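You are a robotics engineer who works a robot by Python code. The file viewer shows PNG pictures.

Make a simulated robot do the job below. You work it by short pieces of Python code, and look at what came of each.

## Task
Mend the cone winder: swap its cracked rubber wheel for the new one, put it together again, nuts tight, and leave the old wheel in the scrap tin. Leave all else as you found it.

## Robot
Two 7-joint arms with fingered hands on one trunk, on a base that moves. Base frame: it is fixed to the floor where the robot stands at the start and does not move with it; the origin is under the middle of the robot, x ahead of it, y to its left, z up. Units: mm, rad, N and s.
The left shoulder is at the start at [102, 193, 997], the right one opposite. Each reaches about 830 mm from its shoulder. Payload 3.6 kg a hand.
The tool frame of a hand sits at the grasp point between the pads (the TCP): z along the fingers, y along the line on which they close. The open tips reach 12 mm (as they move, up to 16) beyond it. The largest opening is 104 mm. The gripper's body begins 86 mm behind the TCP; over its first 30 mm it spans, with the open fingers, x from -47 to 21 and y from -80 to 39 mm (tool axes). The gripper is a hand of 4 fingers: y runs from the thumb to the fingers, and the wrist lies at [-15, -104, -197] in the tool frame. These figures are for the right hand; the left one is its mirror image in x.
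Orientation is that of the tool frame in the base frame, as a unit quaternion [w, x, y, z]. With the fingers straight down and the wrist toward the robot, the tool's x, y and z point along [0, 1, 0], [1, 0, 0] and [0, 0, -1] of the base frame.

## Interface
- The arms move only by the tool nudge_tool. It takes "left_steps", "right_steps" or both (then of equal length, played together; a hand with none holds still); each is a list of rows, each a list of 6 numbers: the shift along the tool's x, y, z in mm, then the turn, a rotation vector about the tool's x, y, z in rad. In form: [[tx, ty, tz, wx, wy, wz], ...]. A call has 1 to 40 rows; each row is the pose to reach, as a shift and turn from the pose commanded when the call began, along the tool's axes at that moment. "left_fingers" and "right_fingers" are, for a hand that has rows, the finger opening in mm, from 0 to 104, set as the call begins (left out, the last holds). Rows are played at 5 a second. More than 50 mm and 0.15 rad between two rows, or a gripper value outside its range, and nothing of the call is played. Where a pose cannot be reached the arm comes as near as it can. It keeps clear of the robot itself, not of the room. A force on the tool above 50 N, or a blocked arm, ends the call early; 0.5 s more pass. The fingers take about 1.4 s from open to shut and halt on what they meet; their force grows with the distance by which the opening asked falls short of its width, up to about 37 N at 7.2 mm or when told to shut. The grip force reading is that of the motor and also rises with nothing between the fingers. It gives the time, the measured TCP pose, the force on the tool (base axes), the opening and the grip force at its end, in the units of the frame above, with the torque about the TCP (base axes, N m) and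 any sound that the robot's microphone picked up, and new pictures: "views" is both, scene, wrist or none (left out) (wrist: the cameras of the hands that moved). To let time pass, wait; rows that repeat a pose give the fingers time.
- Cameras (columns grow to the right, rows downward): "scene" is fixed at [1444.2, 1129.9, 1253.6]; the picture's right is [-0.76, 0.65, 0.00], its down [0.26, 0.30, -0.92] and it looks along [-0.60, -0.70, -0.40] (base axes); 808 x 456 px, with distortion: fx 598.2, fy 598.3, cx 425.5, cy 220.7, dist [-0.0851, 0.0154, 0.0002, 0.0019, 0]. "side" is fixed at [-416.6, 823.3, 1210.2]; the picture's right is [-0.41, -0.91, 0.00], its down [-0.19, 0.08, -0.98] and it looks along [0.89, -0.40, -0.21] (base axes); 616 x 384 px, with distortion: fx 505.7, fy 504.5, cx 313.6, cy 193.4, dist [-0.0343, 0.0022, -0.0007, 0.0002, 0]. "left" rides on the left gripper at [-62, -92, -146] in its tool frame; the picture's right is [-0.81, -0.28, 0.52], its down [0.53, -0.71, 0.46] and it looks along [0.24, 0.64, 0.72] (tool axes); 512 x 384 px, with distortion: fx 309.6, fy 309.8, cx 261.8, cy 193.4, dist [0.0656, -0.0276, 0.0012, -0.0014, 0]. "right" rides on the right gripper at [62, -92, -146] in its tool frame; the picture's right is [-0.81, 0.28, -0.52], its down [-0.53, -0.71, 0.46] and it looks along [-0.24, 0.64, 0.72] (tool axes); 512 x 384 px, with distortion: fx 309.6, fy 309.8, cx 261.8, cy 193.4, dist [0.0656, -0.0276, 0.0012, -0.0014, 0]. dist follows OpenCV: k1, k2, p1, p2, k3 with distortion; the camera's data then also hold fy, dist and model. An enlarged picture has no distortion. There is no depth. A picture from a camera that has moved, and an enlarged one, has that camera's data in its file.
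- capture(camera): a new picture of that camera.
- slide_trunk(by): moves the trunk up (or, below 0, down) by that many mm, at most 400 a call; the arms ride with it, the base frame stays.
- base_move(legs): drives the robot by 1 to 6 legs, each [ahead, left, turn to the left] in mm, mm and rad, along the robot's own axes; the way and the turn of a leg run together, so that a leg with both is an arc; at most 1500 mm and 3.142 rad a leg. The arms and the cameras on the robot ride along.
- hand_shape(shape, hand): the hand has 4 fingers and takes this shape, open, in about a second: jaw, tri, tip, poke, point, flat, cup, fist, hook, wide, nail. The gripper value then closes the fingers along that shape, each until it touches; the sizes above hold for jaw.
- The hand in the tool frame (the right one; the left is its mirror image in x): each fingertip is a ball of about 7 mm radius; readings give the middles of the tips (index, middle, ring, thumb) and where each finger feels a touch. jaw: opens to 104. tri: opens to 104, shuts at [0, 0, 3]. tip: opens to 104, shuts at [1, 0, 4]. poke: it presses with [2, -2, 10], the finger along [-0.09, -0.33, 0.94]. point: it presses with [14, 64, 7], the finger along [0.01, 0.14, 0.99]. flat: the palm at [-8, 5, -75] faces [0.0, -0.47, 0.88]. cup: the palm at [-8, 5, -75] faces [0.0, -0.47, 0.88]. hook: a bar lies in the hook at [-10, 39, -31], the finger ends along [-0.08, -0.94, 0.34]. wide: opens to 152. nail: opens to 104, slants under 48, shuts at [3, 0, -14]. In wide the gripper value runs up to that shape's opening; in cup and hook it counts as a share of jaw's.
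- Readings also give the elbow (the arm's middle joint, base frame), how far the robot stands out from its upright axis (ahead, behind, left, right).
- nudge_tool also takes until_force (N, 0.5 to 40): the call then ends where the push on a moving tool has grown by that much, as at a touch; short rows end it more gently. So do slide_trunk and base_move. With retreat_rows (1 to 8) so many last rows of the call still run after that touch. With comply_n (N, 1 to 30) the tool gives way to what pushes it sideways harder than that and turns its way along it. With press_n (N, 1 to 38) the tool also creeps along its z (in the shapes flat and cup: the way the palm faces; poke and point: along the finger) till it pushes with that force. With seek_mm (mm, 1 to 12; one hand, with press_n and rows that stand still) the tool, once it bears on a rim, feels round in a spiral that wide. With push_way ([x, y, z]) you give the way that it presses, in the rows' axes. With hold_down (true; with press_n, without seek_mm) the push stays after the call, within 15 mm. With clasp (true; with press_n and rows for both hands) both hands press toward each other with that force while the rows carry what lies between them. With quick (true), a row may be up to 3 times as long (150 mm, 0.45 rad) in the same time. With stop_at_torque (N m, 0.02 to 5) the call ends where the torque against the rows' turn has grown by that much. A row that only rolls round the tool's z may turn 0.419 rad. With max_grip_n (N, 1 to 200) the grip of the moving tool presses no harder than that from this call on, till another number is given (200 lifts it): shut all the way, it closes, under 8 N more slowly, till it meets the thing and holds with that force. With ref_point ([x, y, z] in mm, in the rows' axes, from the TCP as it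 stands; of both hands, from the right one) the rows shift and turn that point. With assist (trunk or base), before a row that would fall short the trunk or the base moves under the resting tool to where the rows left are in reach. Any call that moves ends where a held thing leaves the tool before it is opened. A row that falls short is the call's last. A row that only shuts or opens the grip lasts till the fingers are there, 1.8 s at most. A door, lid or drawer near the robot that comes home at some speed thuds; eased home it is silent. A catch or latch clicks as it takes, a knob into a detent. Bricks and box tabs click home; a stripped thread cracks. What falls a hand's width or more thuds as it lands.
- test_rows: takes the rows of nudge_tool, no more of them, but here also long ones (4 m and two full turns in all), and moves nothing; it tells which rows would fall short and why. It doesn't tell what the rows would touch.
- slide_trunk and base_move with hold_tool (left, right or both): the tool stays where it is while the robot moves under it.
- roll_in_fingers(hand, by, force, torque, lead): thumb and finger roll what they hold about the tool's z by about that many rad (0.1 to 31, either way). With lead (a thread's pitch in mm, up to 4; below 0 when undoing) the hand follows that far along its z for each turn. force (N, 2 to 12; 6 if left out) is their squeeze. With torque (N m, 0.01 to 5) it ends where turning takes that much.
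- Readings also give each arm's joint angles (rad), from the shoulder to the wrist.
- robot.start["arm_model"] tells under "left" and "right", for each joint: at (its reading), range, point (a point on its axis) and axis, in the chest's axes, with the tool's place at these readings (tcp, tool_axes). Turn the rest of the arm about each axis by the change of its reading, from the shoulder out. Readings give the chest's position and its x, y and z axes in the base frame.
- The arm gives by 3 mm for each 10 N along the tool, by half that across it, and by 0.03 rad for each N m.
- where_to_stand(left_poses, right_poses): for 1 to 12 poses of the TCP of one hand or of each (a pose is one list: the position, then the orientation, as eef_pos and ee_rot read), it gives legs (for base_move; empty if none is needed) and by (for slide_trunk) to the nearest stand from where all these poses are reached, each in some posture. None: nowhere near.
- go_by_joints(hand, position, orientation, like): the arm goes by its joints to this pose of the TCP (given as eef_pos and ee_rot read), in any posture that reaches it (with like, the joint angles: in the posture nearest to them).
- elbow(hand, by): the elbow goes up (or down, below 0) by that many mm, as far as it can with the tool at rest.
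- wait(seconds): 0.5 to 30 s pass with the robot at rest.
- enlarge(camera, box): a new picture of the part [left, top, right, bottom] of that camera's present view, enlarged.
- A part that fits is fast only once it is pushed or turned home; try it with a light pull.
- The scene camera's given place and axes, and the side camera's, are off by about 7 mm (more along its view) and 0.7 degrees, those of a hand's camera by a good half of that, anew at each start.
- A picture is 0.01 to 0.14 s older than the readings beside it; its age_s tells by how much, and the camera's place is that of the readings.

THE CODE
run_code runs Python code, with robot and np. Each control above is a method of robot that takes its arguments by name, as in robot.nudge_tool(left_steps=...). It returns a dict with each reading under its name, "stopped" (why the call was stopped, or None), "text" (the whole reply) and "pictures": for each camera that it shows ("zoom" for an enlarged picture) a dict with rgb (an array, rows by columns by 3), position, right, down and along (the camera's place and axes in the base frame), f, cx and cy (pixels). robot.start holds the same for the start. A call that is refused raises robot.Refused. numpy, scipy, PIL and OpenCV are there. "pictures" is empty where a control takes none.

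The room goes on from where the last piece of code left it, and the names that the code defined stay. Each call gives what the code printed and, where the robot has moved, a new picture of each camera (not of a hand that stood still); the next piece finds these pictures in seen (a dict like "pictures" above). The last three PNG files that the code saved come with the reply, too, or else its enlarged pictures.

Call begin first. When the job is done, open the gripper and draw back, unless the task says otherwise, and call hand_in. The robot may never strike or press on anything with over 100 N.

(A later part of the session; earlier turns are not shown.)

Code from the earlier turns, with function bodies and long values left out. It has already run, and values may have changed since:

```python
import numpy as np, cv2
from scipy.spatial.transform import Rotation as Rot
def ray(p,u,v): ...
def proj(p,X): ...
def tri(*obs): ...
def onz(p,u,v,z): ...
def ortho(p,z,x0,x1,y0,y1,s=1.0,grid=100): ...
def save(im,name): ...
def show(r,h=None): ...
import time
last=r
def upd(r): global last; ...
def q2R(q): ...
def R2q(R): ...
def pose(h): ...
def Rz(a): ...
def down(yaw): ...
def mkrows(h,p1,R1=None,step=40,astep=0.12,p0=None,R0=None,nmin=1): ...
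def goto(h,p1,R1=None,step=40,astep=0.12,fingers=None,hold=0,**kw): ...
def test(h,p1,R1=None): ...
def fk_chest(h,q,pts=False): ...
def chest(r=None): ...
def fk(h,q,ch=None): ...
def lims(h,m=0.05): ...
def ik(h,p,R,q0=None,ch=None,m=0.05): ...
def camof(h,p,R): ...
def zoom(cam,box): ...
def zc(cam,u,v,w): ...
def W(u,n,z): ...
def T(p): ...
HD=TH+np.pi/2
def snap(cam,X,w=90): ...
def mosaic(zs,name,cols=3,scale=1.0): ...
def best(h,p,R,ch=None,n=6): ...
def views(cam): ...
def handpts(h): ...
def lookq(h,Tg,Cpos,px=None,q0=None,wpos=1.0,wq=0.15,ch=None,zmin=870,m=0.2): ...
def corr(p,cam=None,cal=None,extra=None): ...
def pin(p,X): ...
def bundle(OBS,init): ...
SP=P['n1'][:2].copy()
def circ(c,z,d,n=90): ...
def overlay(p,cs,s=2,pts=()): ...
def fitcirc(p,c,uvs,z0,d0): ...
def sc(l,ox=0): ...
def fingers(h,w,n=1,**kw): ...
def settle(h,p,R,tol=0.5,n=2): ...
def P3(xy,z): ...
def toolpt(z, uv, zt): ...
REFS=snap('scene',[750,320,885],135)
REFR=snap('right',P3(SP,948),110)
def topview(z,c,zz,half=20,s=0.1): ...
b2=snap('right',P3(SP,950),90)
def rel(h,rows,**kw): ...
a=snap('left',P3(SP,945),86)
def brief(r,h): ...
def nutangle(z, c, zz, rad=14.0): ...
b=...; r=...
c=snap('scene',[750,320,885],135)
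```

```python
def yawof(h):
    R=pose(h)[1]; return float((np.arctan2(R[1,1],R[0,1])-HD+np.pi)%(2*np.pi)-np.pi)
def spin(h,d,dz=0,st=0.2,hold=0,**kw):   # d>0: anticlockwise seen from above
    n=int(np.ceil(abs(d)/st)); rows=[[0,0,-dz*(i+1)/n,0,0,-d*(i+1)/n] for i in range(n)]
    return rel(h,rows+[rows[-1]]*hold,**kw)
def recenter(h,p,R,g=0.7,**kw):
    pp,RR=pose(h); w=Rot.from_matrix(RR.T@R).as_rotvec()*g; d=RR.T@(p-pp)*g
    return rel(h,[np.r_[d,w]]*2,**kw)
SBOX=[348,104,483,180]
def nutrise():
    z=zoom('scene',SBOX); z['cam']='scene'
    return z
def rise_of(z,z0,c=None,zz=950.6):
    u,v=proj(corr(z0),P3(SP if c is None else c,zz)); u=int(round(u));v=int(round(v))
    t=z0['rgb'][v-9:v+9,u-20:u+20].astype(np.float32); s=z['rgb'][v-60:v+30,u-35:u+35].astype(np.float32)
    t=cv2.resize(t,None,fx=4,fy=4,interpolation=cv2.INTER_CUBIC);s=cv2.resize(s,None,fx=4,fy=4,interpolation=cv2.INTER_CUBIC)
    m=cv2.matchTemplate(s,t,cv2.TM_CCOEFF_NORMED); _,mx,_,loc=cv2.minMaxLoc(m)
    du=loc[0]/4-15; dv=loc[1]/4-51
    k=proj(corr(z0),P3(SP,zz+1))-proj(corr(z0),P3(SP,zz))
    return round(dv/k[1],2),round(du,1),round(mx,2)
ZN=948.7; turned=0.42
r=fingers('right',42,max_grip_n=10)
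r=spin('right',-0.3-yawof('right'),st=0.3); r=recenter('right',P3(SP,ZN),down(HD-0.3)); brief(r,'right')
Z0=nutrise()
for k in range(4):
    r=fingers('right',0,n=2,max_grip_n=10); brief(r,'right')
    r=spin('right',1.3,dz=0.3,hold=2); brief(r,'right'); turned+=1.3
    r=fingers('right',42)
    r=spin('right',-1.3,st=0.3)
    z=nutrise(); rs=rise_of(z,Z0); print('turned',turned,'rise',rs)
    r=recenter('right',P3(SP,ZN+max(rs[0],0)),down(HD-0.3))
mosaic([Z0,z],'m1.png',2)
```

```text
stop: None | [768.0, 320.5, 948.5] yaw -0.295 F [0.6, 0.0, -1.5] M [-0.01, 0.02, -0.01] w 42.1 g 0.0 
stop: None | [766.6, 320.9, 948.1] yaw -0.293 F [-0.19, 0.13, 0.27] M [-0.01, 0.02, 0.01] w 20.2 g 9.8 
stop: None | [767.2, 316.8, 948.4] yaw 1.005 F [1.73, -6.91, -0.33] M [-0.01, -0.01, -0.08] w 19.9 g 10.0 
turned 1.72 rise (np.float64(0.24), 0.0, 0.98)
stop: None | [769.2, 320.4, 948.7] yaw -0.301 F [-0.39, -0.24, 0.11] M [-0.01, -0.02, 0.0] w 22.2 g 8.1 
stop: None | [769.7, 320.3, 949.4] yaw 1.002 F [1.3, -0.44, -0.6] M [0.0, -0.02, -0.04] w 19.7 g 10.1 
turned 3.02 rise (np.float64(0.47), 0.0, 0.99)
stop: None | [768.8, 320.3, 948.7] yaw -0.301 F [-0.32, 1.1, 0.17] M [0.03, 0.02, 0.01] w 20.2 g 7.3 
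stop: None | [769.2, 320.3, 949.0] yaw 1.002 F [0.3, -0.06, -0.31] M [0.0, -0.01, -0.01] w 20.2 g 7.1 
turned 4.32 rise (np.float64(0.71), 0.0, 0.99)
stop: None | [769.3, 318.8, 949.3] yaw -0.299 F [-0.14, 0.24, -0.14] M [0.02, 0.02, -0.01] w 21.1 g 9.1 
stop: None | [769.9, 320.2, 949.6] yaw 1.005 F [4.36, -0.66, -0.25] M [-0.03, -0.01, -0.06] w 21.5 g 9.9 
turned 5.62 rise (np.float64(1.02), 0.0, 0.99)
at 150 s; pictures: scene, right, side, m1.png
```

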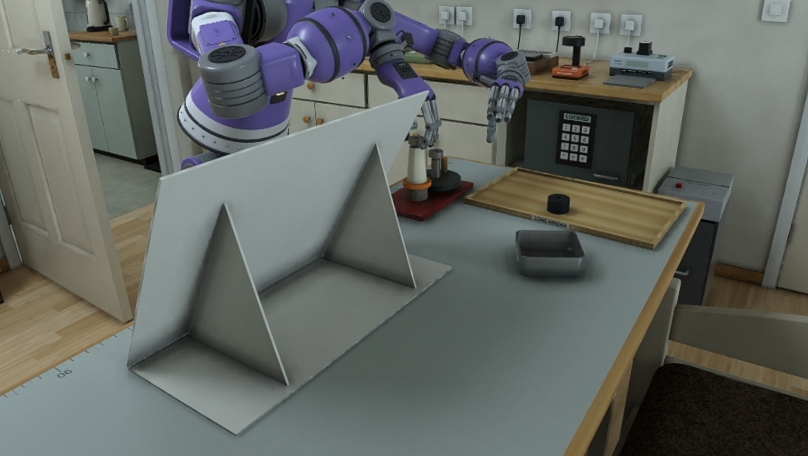

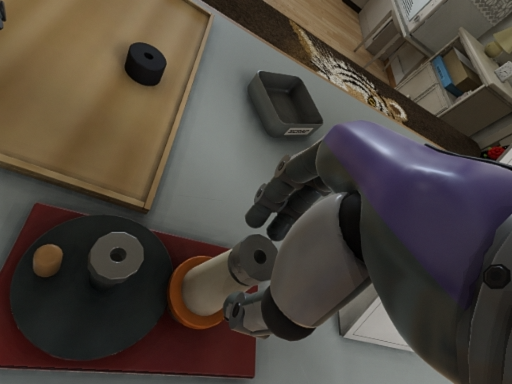

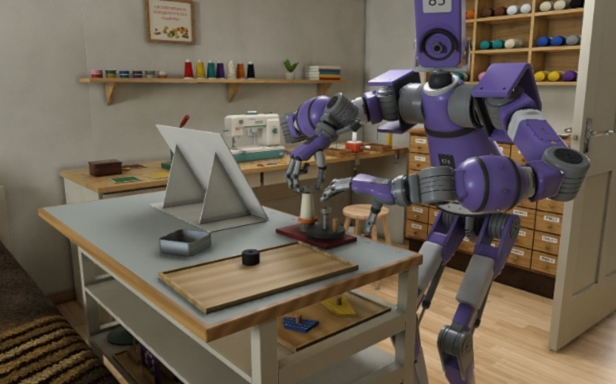

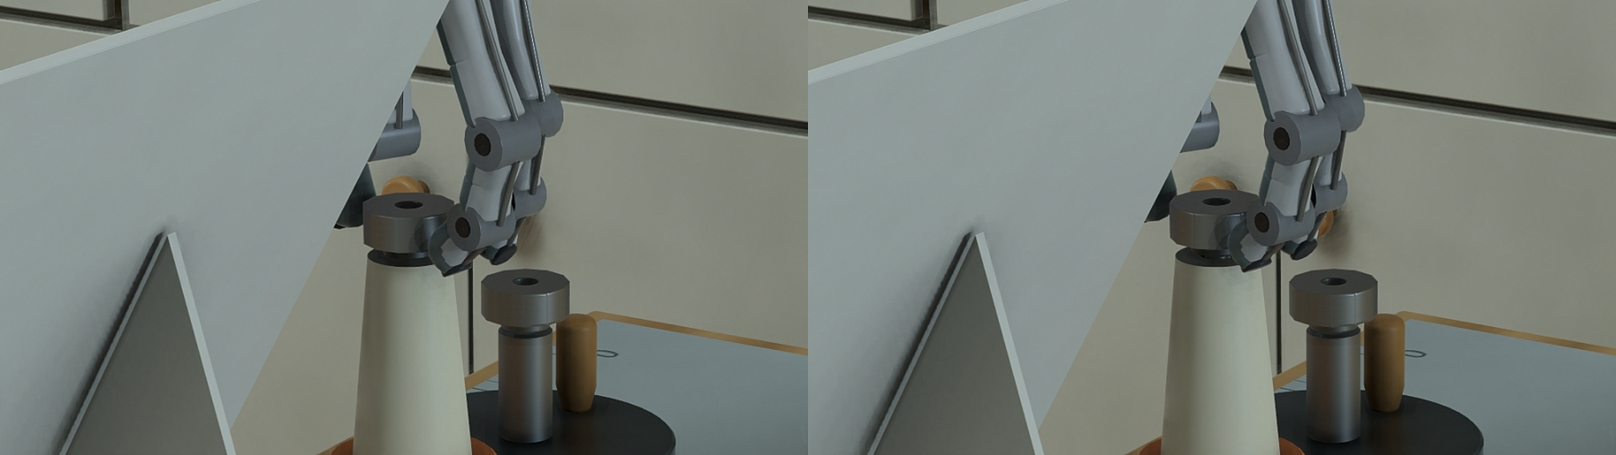

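```python
def unscrew(n):
    global turned,rs,z
    for k in range(n):
        r=fingers('right',0,n=2,max_grip_n=10)
        r=spin('right',1.3,dz=0.26); turned+=1.3
        if r['stopped']: brief(r,'right'); return 'stop'
        r=rel('right',[[0,0,-1,0,0,0]]+[[0,0,-2,0,0,0]]*4); F=r['right_mean force']
        print('turned %.1f'%turned,'pull',F,r['right_eef_pos'],r['right_width'],r['stopped'],end=' ')
        if F[2]>-1.3 or r['stopped']: return 'free?'
        r=rel('right',[[0,0,2,0,0,0]])
        r=fingers('right',42)
        r=spin('right',-1.3,st=0.3)
        z=nutrise(); rs=rise_of(z,Z0); print('rise',rs)
        if rs[2]<0.8 or abs(rs[1])>2: return 'look'
        r=recenter('right',P3(SP,ZN+max(rs[0],0)),down(HD-0.3),g=0.6)
    return 'on'
t=time.time(); print(unscrew(7)); print(time.time()-t)
mosaic([Z0,nutrise(),snap('left',P3(SP,945),86)],'m1.png',2)
```

```text
turned 6.9 pull [-0.2, 0.53, -2.06] [768.8, 320.2, 950.8] 22.8 None rise (np.float64(1.26), 0.0, 0.99)
turned 8.2 pull [0.21, -0.16, -1.14] [769.8, 319.5, 951.3] 21.1 None free?
35.157360553741455
at 164 s; pictures: scene, right, side, m1.png
```

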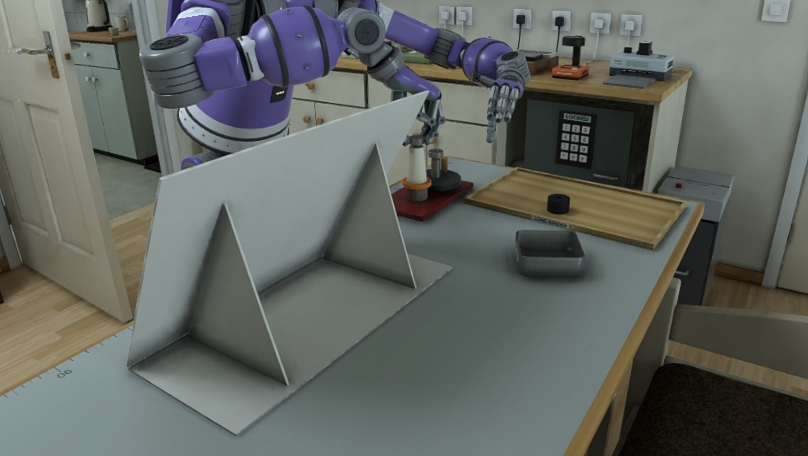

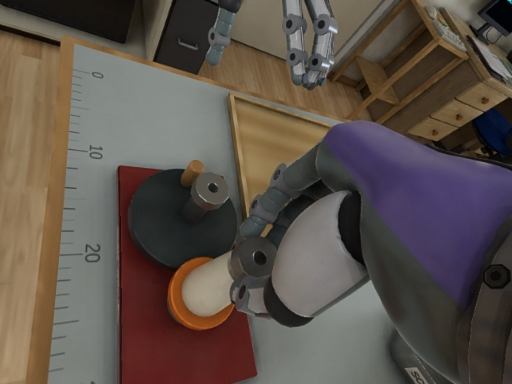

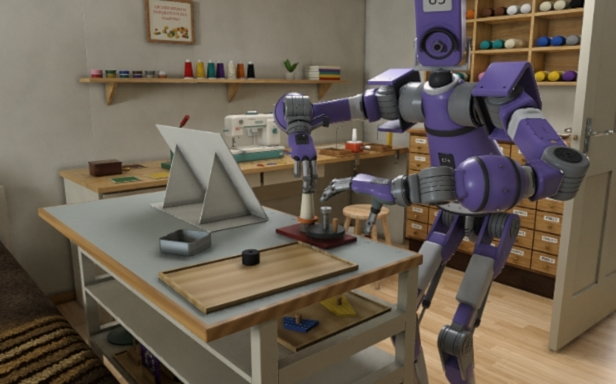

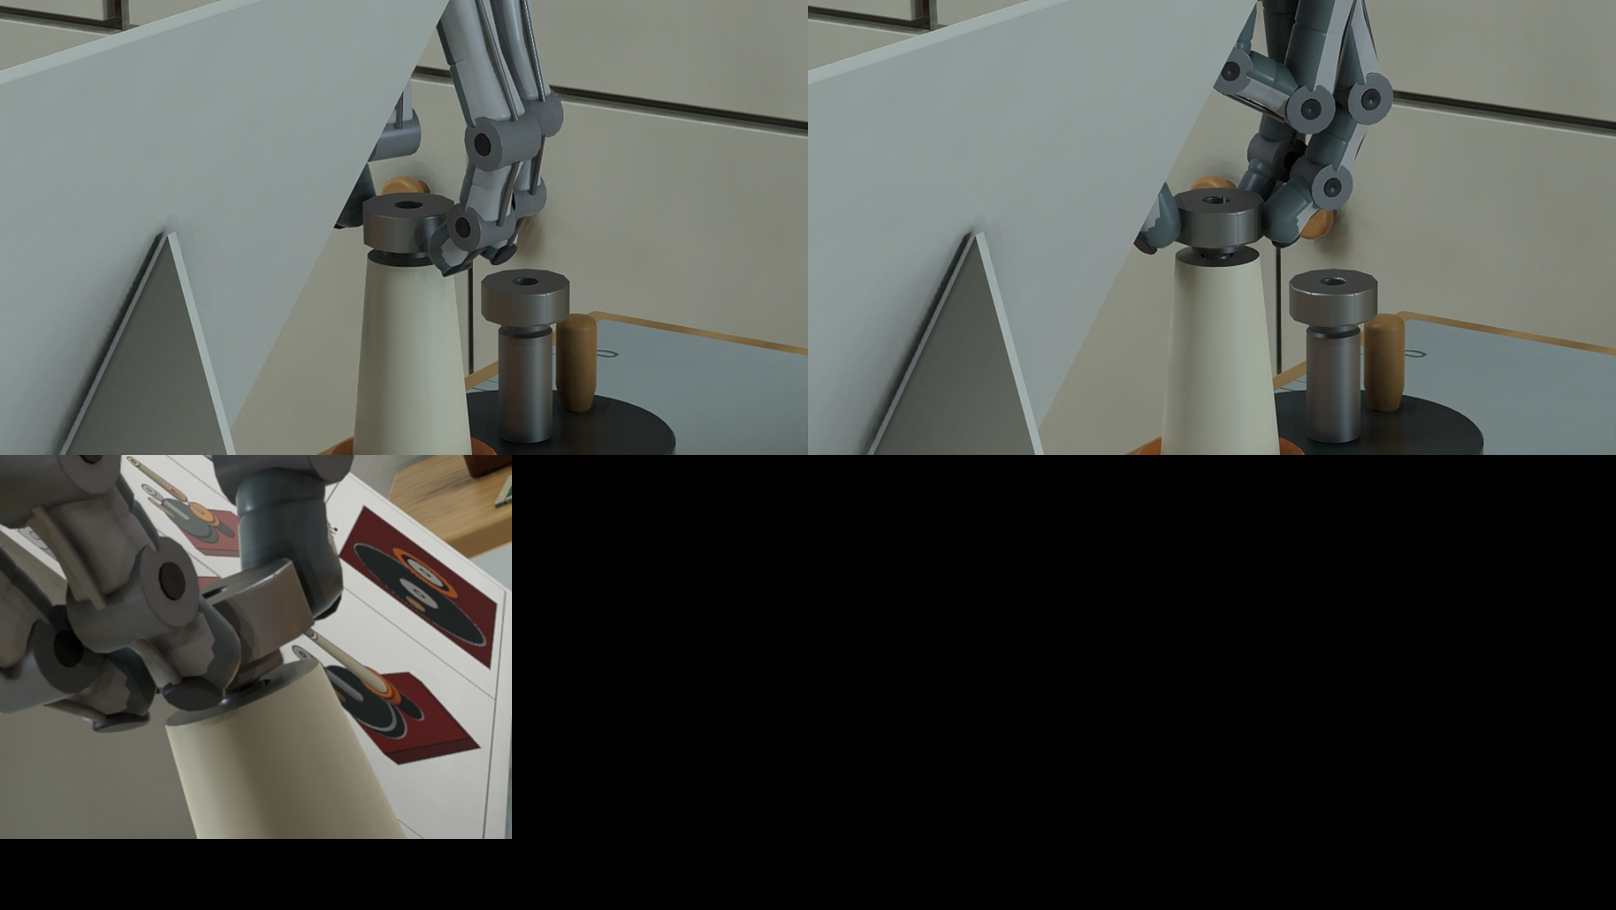

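```python
def unscrew(n,resume=False):
    global turned,rs,z
    for k in range(n):
        if not(resume and k==0):
            r=fingers('right',0,n=2,max_grip_n=10)
            r=spin('right',1.3,dz=0.26); turned+=1.3
            if r['stopped']: brief(r,'right'); return 'stop'
            r=rel('right',[[0,0,-1,0,0,0]]+[[0,0,-2,0,0,0]]*3)
        z=nutrise(); r2=rise_of(z,Z0)
        print('turned %.1f'%turned,'pull',last['right_mean force'],last['right_eef_pos'],last['right_width'],last['stopped'],'rise',r2)
        if r2[0]-rs[0]>0.7 or r2[2]<0.75 or abs(r2[1])>2: return 'free?'
        rs=r2
        r=rel('right',[[0,0,2,0,0,0]])
        r=fingers('right',42)
        r=spin('right',-1.3,st=0.3)
        r=recenter('right',P3(SP,ZN+max(rs[0],0)),down(HD-0.3),g=0.6)
    return 'on'
print(unscrew(9,True))
mosaic([Z0,nutrise(),snap('left',P3(SP,945),86)],'m1.png',2)
```

```text
turned 8.2 pull [0.21, -0.16, -1.14] [769.8, 319.5, 951.3] 21.1 None rise (np.float64(1.49), -0.8, 0.73)
free?
at 164 s; pictures: m1.png
```

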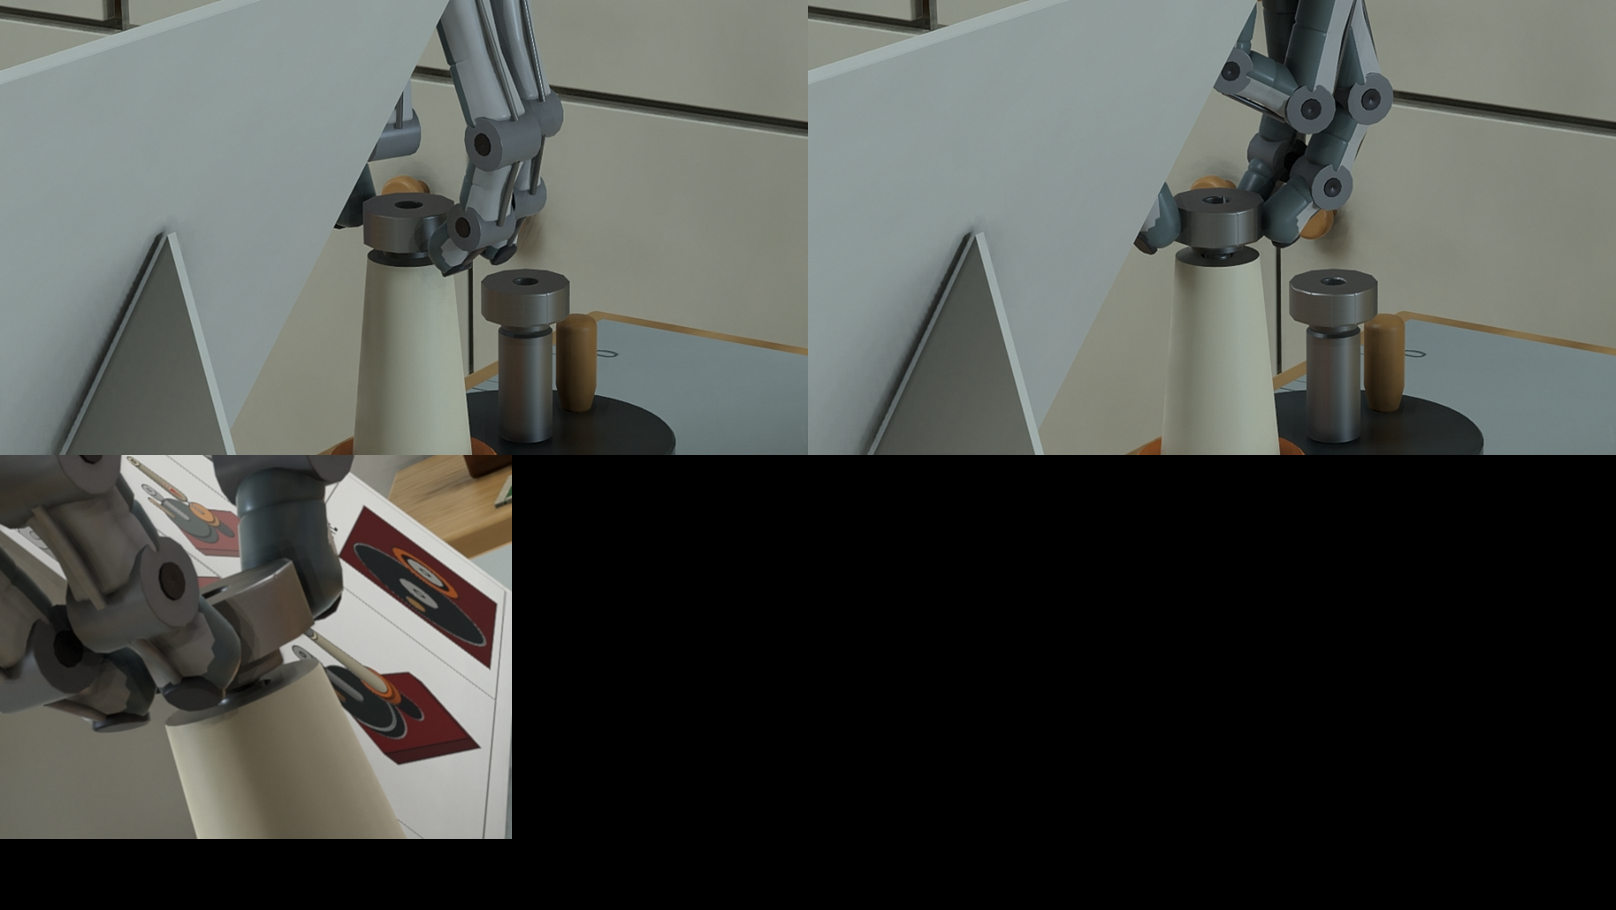

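```python
def unscrew(n,resume=False):
    global turned,rs,z
    for k in range(n):
        if not(resume and k==0):
            r=fingers('right',0,n=2,max_grip_n=10)
            r=spin('right',1.3,dz=0.26); turned+=1.3
            if r['stopped']: brief(r,'right'); return 'stop'
            r=rel('right',[[0,0,-1,0,0,0]]+[[0,0,-2,0,0,0]]*3)
        z=nutrise(); r2=rise_of(z,Z0)
        print('turned %.1f'%turned,'pull',last['right_mean force'],last['right_eef_pos'],last['right_width'],last['stopped'],'rise',r2)
        if r2[0]-rs[0]>0.65 or r2[2]<0.55 or abs(r2[1])>2.5: return 'free?'
        rs=r2
        r=rel('right',[[0,0,2,0,0,0]])
        r=fingers('right',42)
        r=spin('right',-1.3,st=0.3)
        r=recenter('right',P3(SP,ZN+max(rs[0],0)),down(HD-0.3),g=0.6)
    return 'on'
print(unscrew(9,True))
mosaic([Z0,nutrise(),snap('left',P3(SP,945),86)],'m1.png',2)
```

```text
turned 8.2 pull [0.21, -0.16, -1.14] [769.8, 319.5, 951.3] 21.1 None rise (np.float64(1.49), -0.8, 0.73)
turned 9.5 pull [2.04, 3.51, -2.67] [768.9, 320.1, 951.1] 17.7 None rise (np.float64(1.73), -0.8, 0.76)
turned 10.8 pull [-0.63, 1.77, -2.96] [769.9, 321.3, 950.8] 21.1 None rise (np.float64(1.89), -0.5, 0.85)
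turned 12.1 pull [0.66, -0.02, -1.54] [768.4, 321.1, 951.8] 22.4 None rise (np.float64(2.2), -0.5, 0.86)
turned 13.4 pull [2.53, 0.79, -1.18] [768.9, 320.1, 950.6] 21.7 None rise (np.float64(2.44), -0.2, 0.88)
turned 14.7 pull [1.04, 0.54, -1.69] [769.1, 318.9, 950.0] 22.4 None rise (np.float64(2.67), -0.5, 0.83)
turned 16.0 pull [1.84, -0.75, -1.48] [769.0, 320.7, 950.6] 23.3 None rise (np.float64(2.91), -0.5, 0.86)
turned 17.3 pull [0.92, -1.14, -1.34] [769.0, 319.9, 950.8] 22.7 None rise (np.float64(3.15), -0.5, 0.83)
turned 18.6 pull [0.51, -1.09, -2.24] [768.9, 318.8, 951.5] 22.3 None rise (np.float64(3.38), -0.8, 0.86)
on
at 237 s; pictures: scene, right, side, m1.png
```

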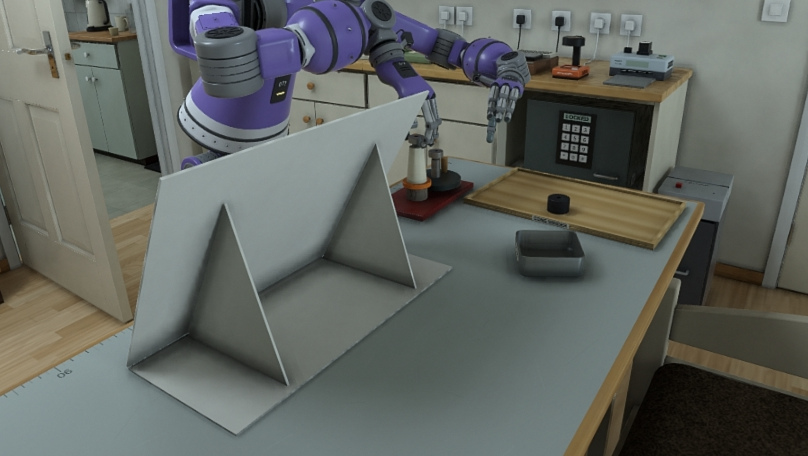

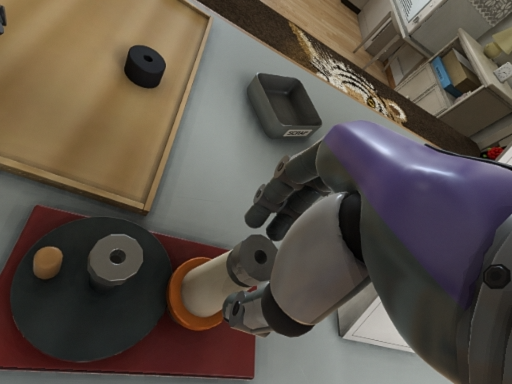

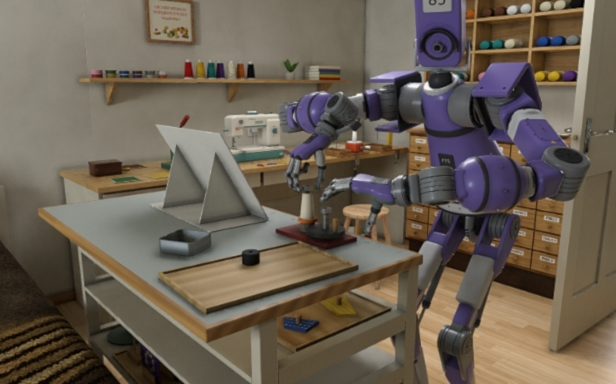

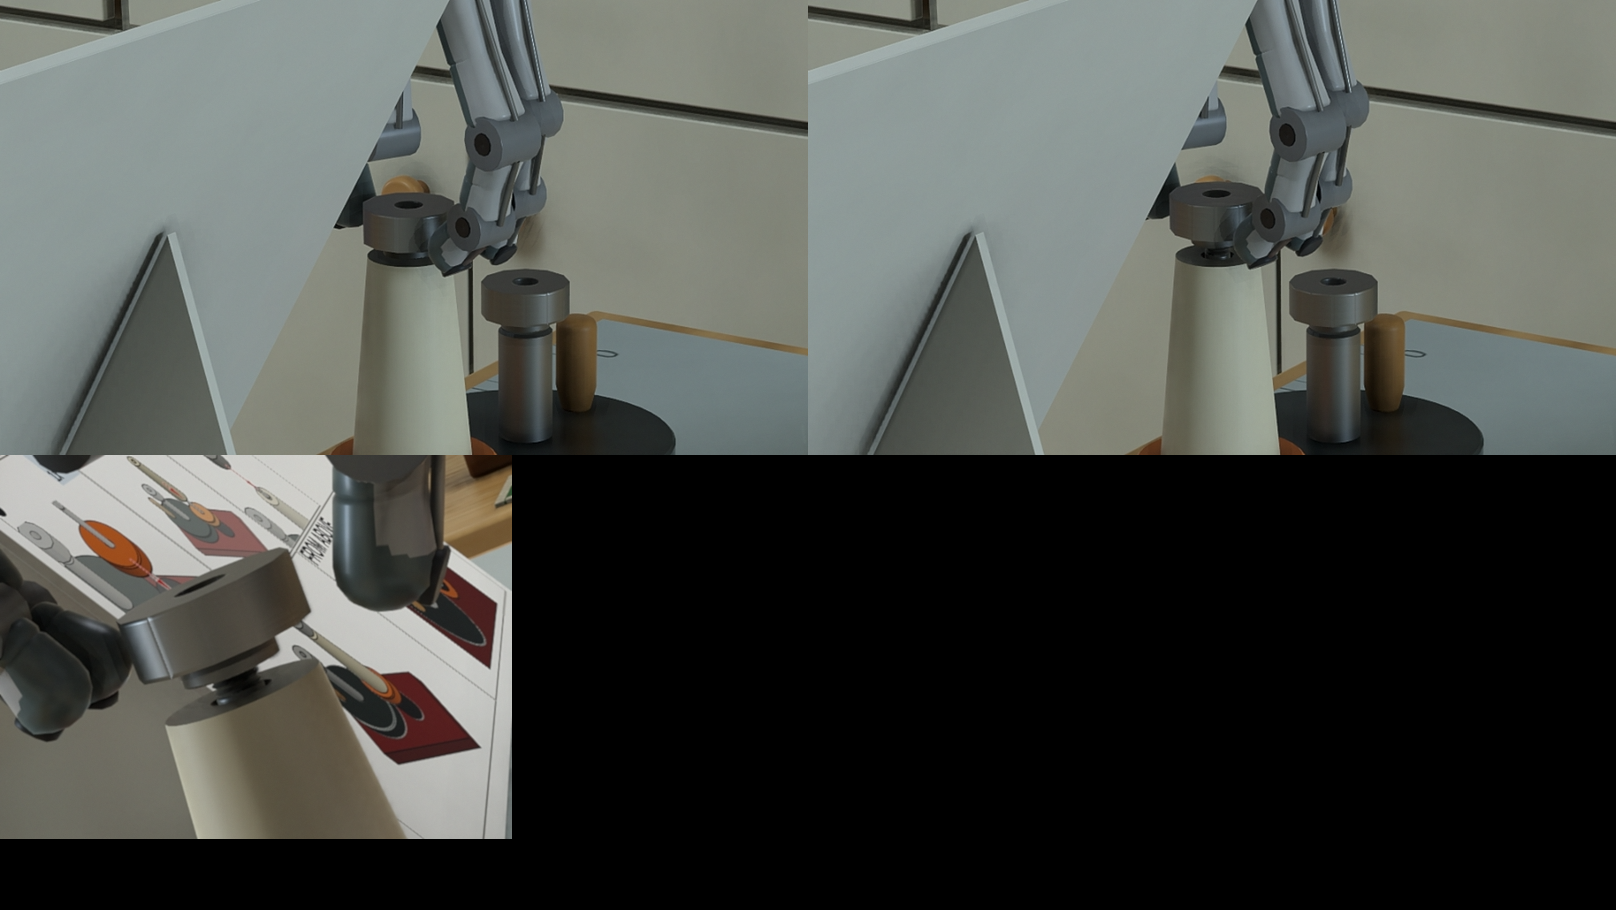

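```python
brief(last,'right')
r=recenter('right',P3(SP,ZN+rs[0]),down(HD-0.3),g=1.0); brief(r,'right')
r=fingers('right',0,n=2,max_grip_n=10); brief(r,'right'); print(r['right_fingertips'],r['right_touch'])
r=spin('right',1.3,dz=0.26,hold=2); turned+=1.3; brief(r,'right'); print(r['right_fingertips'],r['right_touch'])
r=rel('right',[[0,0,-1,0,0,0]]+[[0,0,-2,0,0,0]]*3); brief(r,'right'); print(r['right_fingertips'],r['right_touch'])
z=nutrise(); print(rise_of(z,Z0)); print(r['chest position'])
mosaic([z,snap('left',P3(SP,945),86)],'m1.png',2)
```

```text
stop: None | [768.5, 319.8, 952.4] yaw -0.299 F [-0.5, 0.2, 0.2] M [-0.01, -0.02, 0.02] w 40.3 g 0.1 
stop: None | [768.9, 321.1, 950.4] yaw -0.297 F [-0.4, 0.9, -0.4] M [0.0, 0.02, 0.03] w 40.3 g 0.0 
stop: None | [768.7, 320.9, 950.2] yaw -0.295 F [-0.27, -0.13, 0.15] M [-0.02, -0.02, -0.03] w 18.5 g 9.9 
[[8.2, 16.8, 4.2], [-9.0, 17.1, 4.2], [-25.4, -6.0, -63.1], [0.3, -18.9, 3.3]] [[5.8, 13.5, 4.0], [-7.0, 12.8, 3.5], None, [-0.1, -14.6, 3.6]]
stop: None | [768.6, 321.3, 951.9] yaw 1.005 F [0.68, -0.36, -0.1] M [-0.01, -0.02, 0.01] w 18.2 g 9.8 
[[8.2, 16.8, 4.2], [-9.0, 17.1, 4.2], [-25.0, -5.3, -65.4], [0.3, -18.9, 3.3]] [[7.4, 11.9, 3.6], [-6.9, 12.7, 3.8], None, [-0.2, -14.0, 3.2]]
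stop: None | [768.6, 320.2, 954.1] yaw 1.005 F [-0.03, -0.54, -0.3] M [-0.04, 0.03, 0.06] w 18.9 g 9.7 
[[8.2, 16.8, 4.2], [-9.0, 17.1, 4.2], [-25.0, -2.8, -64.2], [-1.6, -19.5, 3.1]] [[5.8, 12.3, 4.5], [-7.1, 12.7, 3.8], None, [-1.1, -14.5, 2.8]]
(np.float64(6.69), 2.5, 0.78)
[789.9, -132.5, 1168.4]
at 242 s; pictures: scene, right, side, m1.png
```

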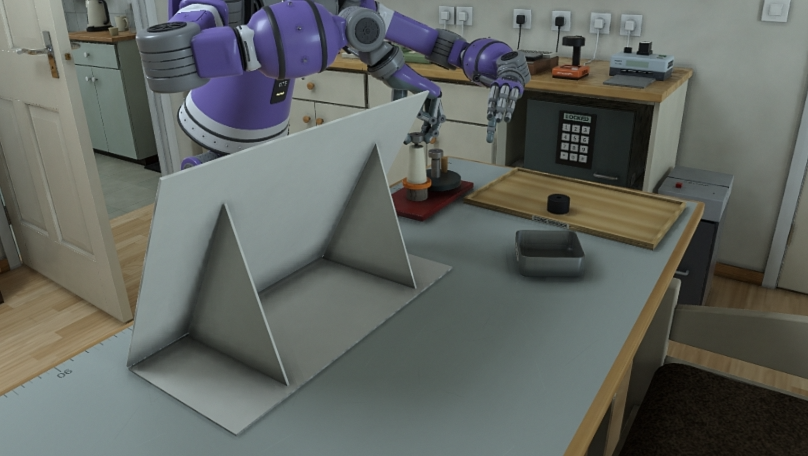

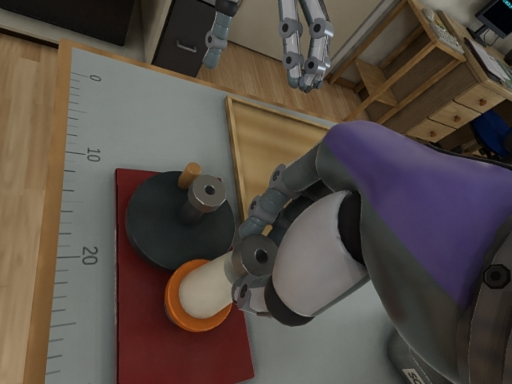

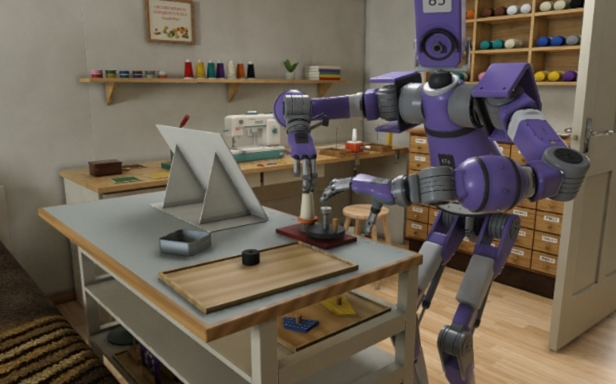

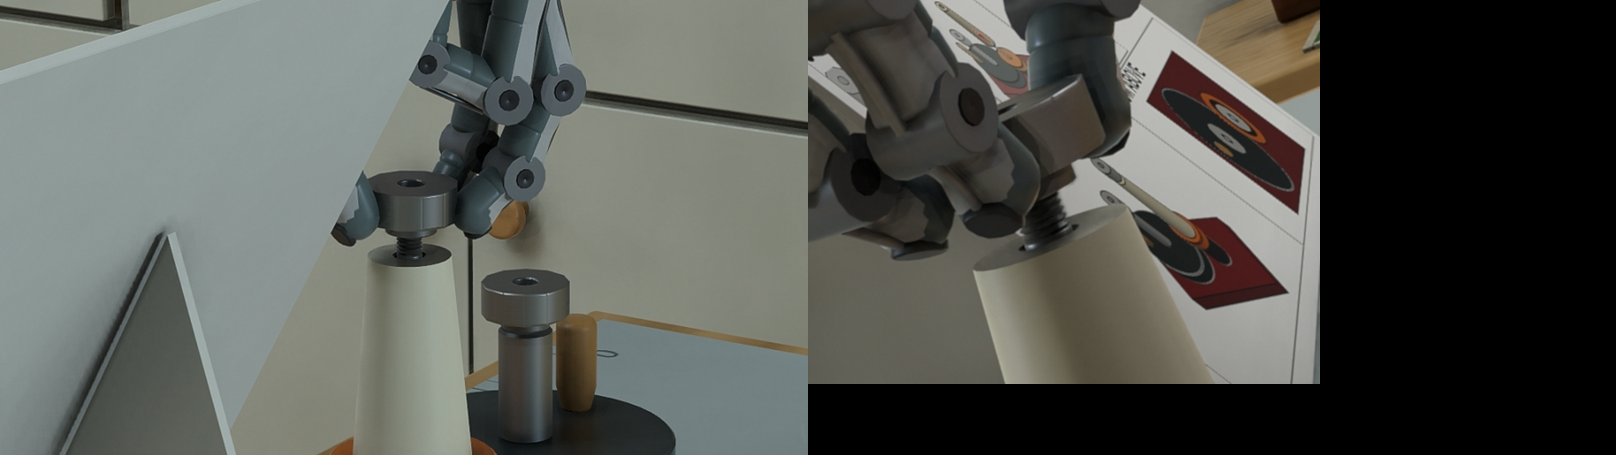

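```python
r=rel('right',[[0,0,-3*i,0,0,0] for i in range(1,6)]+[[0,0,-25,0,0,0],[0,0,-40,0,0,0]]); brief(r,'right')
r=spin('right',-1.0,st=0.2); brief(r,'right')
p,R=pose('right')
a=snap('left',P3(SP,945),86); a2=snap('left',p,86); b=snap('right',P3(SP,945),86); b2=snap('right',p,100); c=nutrise()
mosaic([a,a2,b,b2],'m1.png',2); save(overlay(c,[(SP,944,8),(SP,935,26)]),'m2.png')
pr=dict(robot.capture(camera='right')['pictures']['right'],cam='right')
save(ortho(corr(pr),830,350,950,150,750,0.8,grid=50),'m3.png')
```

```text
stop: None | [769.6, 321.9, 992.7] yaw 1.002 F [-0.1, -0.6, -1.2] M [0.01, 0.01, 0.0] w 18.9 g 10.2 
stop: None | [769.4, 320.5, 993.2] yaw -0.004 F [0.9, -0.5, 0.2] M [0.0, 0.01, 0.02] w 18.7 g 10.0
at 245 s; pictures: scene, right, side, m1.png, m2.png, m3.png
```

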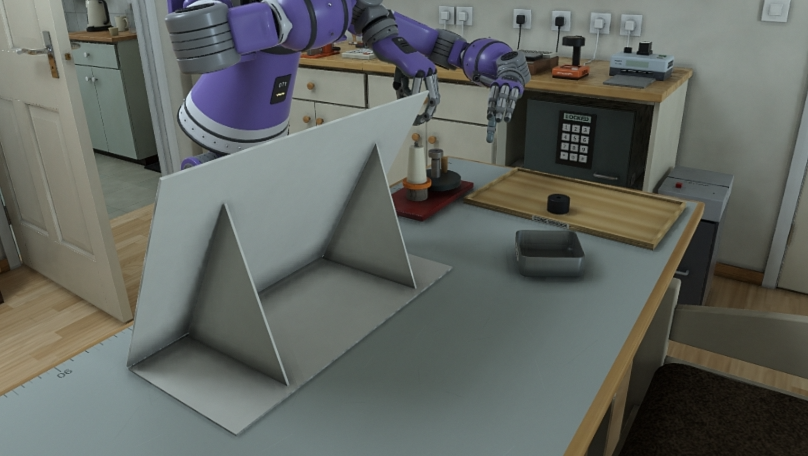

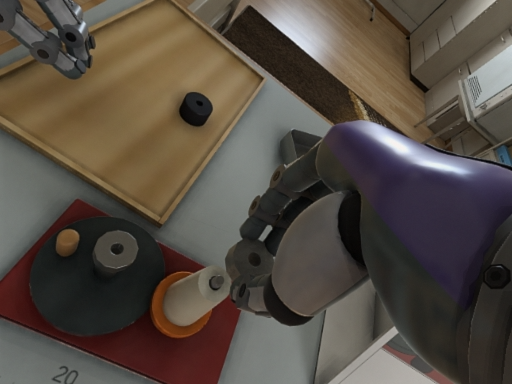

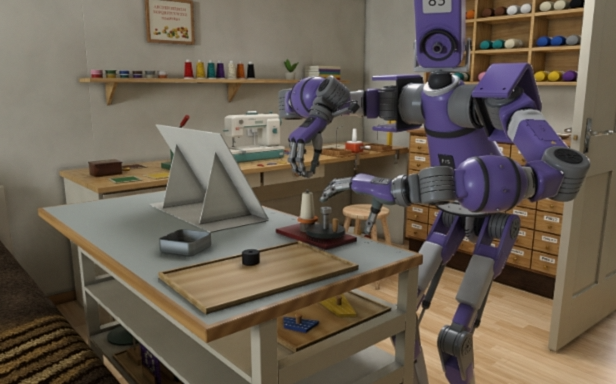

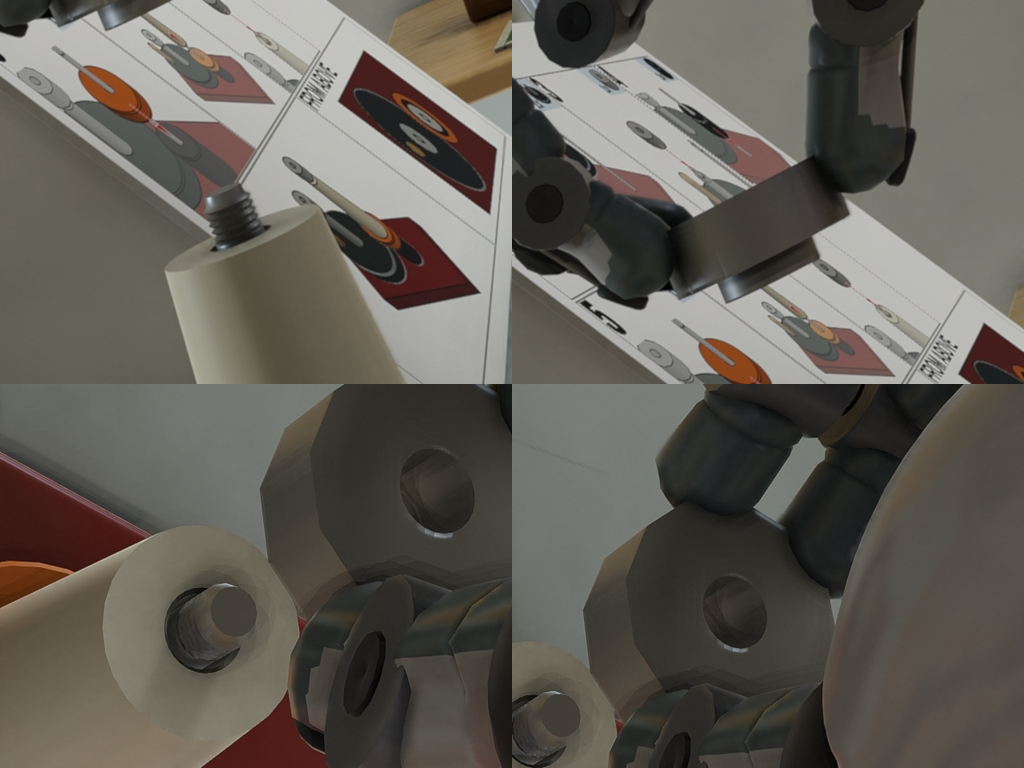

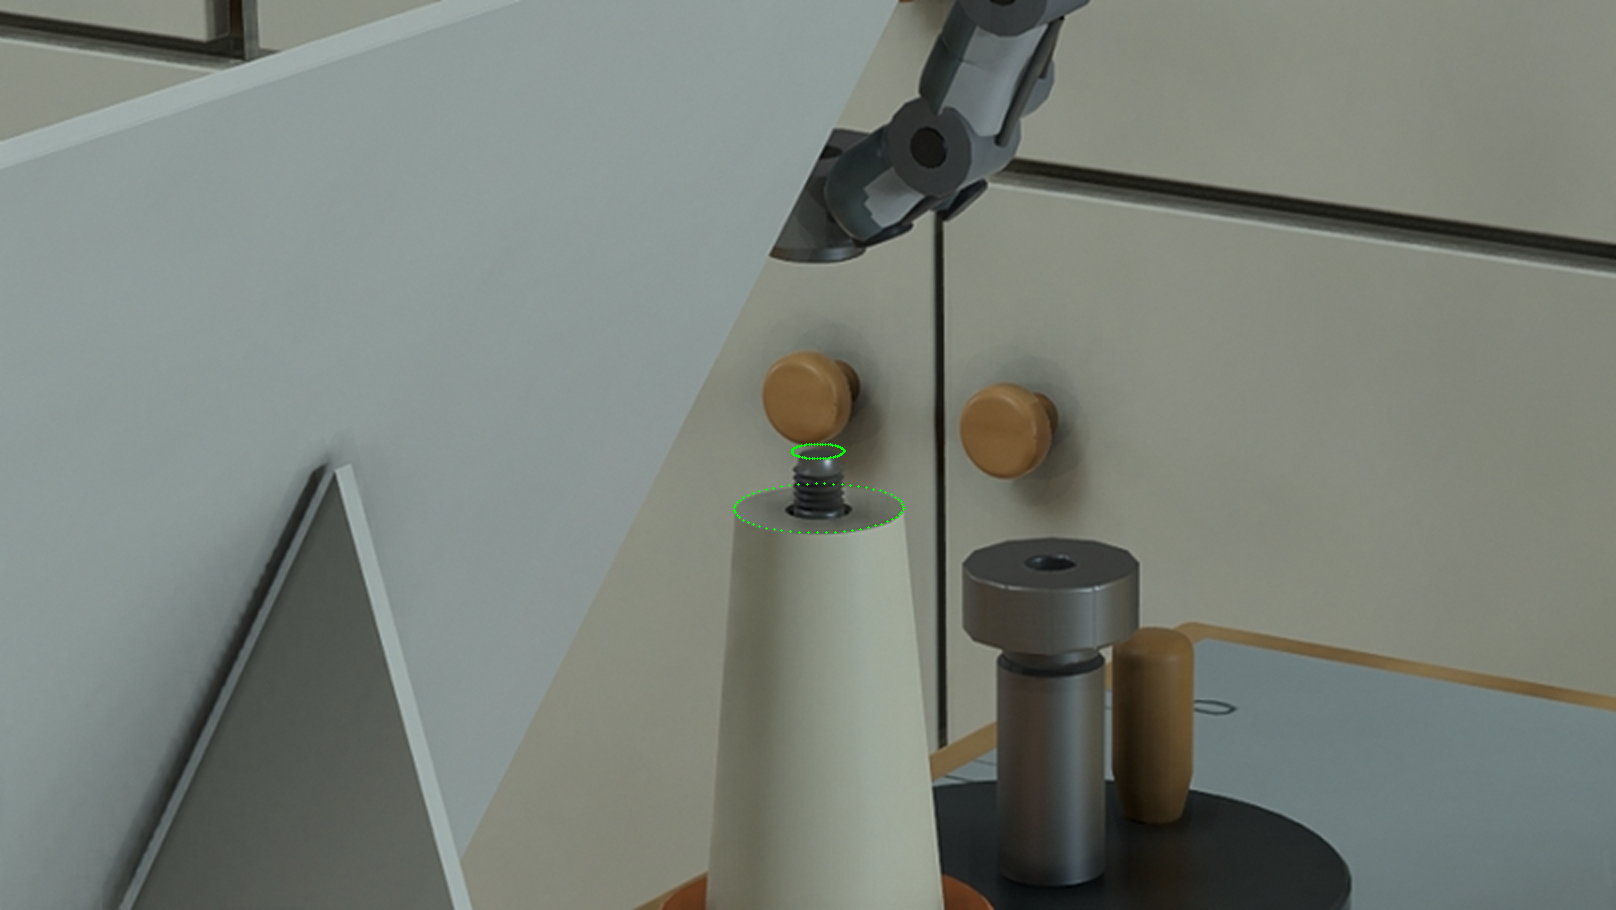

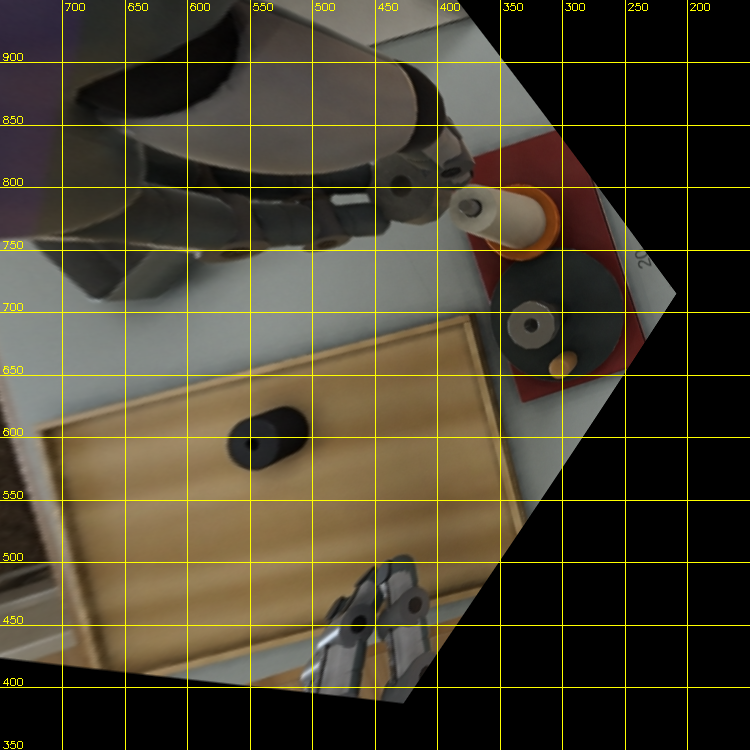

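```python
pl0,Rl0=pose('left'); ql0=list(last['left_joint angles'])
r=goto('left',W(-10,150,960),Rl0); brief(r,'left')
NP=W(185,235,0)[:2]
print(test('right',P3(NP,993),down(HD+0.2)))
r=goto('right',P3(NP,993),down(HD+0.2),step=25); brief(r,'right')
r=goto('right',P3(NP,855),down(HD+0.2),step=25); brief(r,'right')
p,R=pose('right')
mosaic([snap('scene',p,135),snap('side',p,103),snap('right',p,110)],'m1.png',2)
```

```text
stop: None | [453.5, 275.4, 959.9] yaw -1.069 F [-0.5, -0.3, 0.2] M [0.01, -0.01, 0.0] w 103.7 g 0.2 
every row is in reach
right fingertips at the last pose, as now bent (base frame): [[599.0, 430.0, 989.0], [615.0, 438.0, 989.0], [639.0, 429.0, 1058.0], [624.0, 403.0, 990.0]]
stop: None | [614.7, 419.8, 996.0] yaw 0.202 F [-0.3, 0.8, 0.0] M [0.0, 0.02, -0.01] w 18.7 g 10.3 
stop: None | [614.2, 420.9, 853.9] yaw 0.202 F [0.2, 0.5, -1.1] M [0.0, 0.02, 0.03] w 18.7 g 9.9
at 250 s; pictures: scene, right, left, side, m1.png
```

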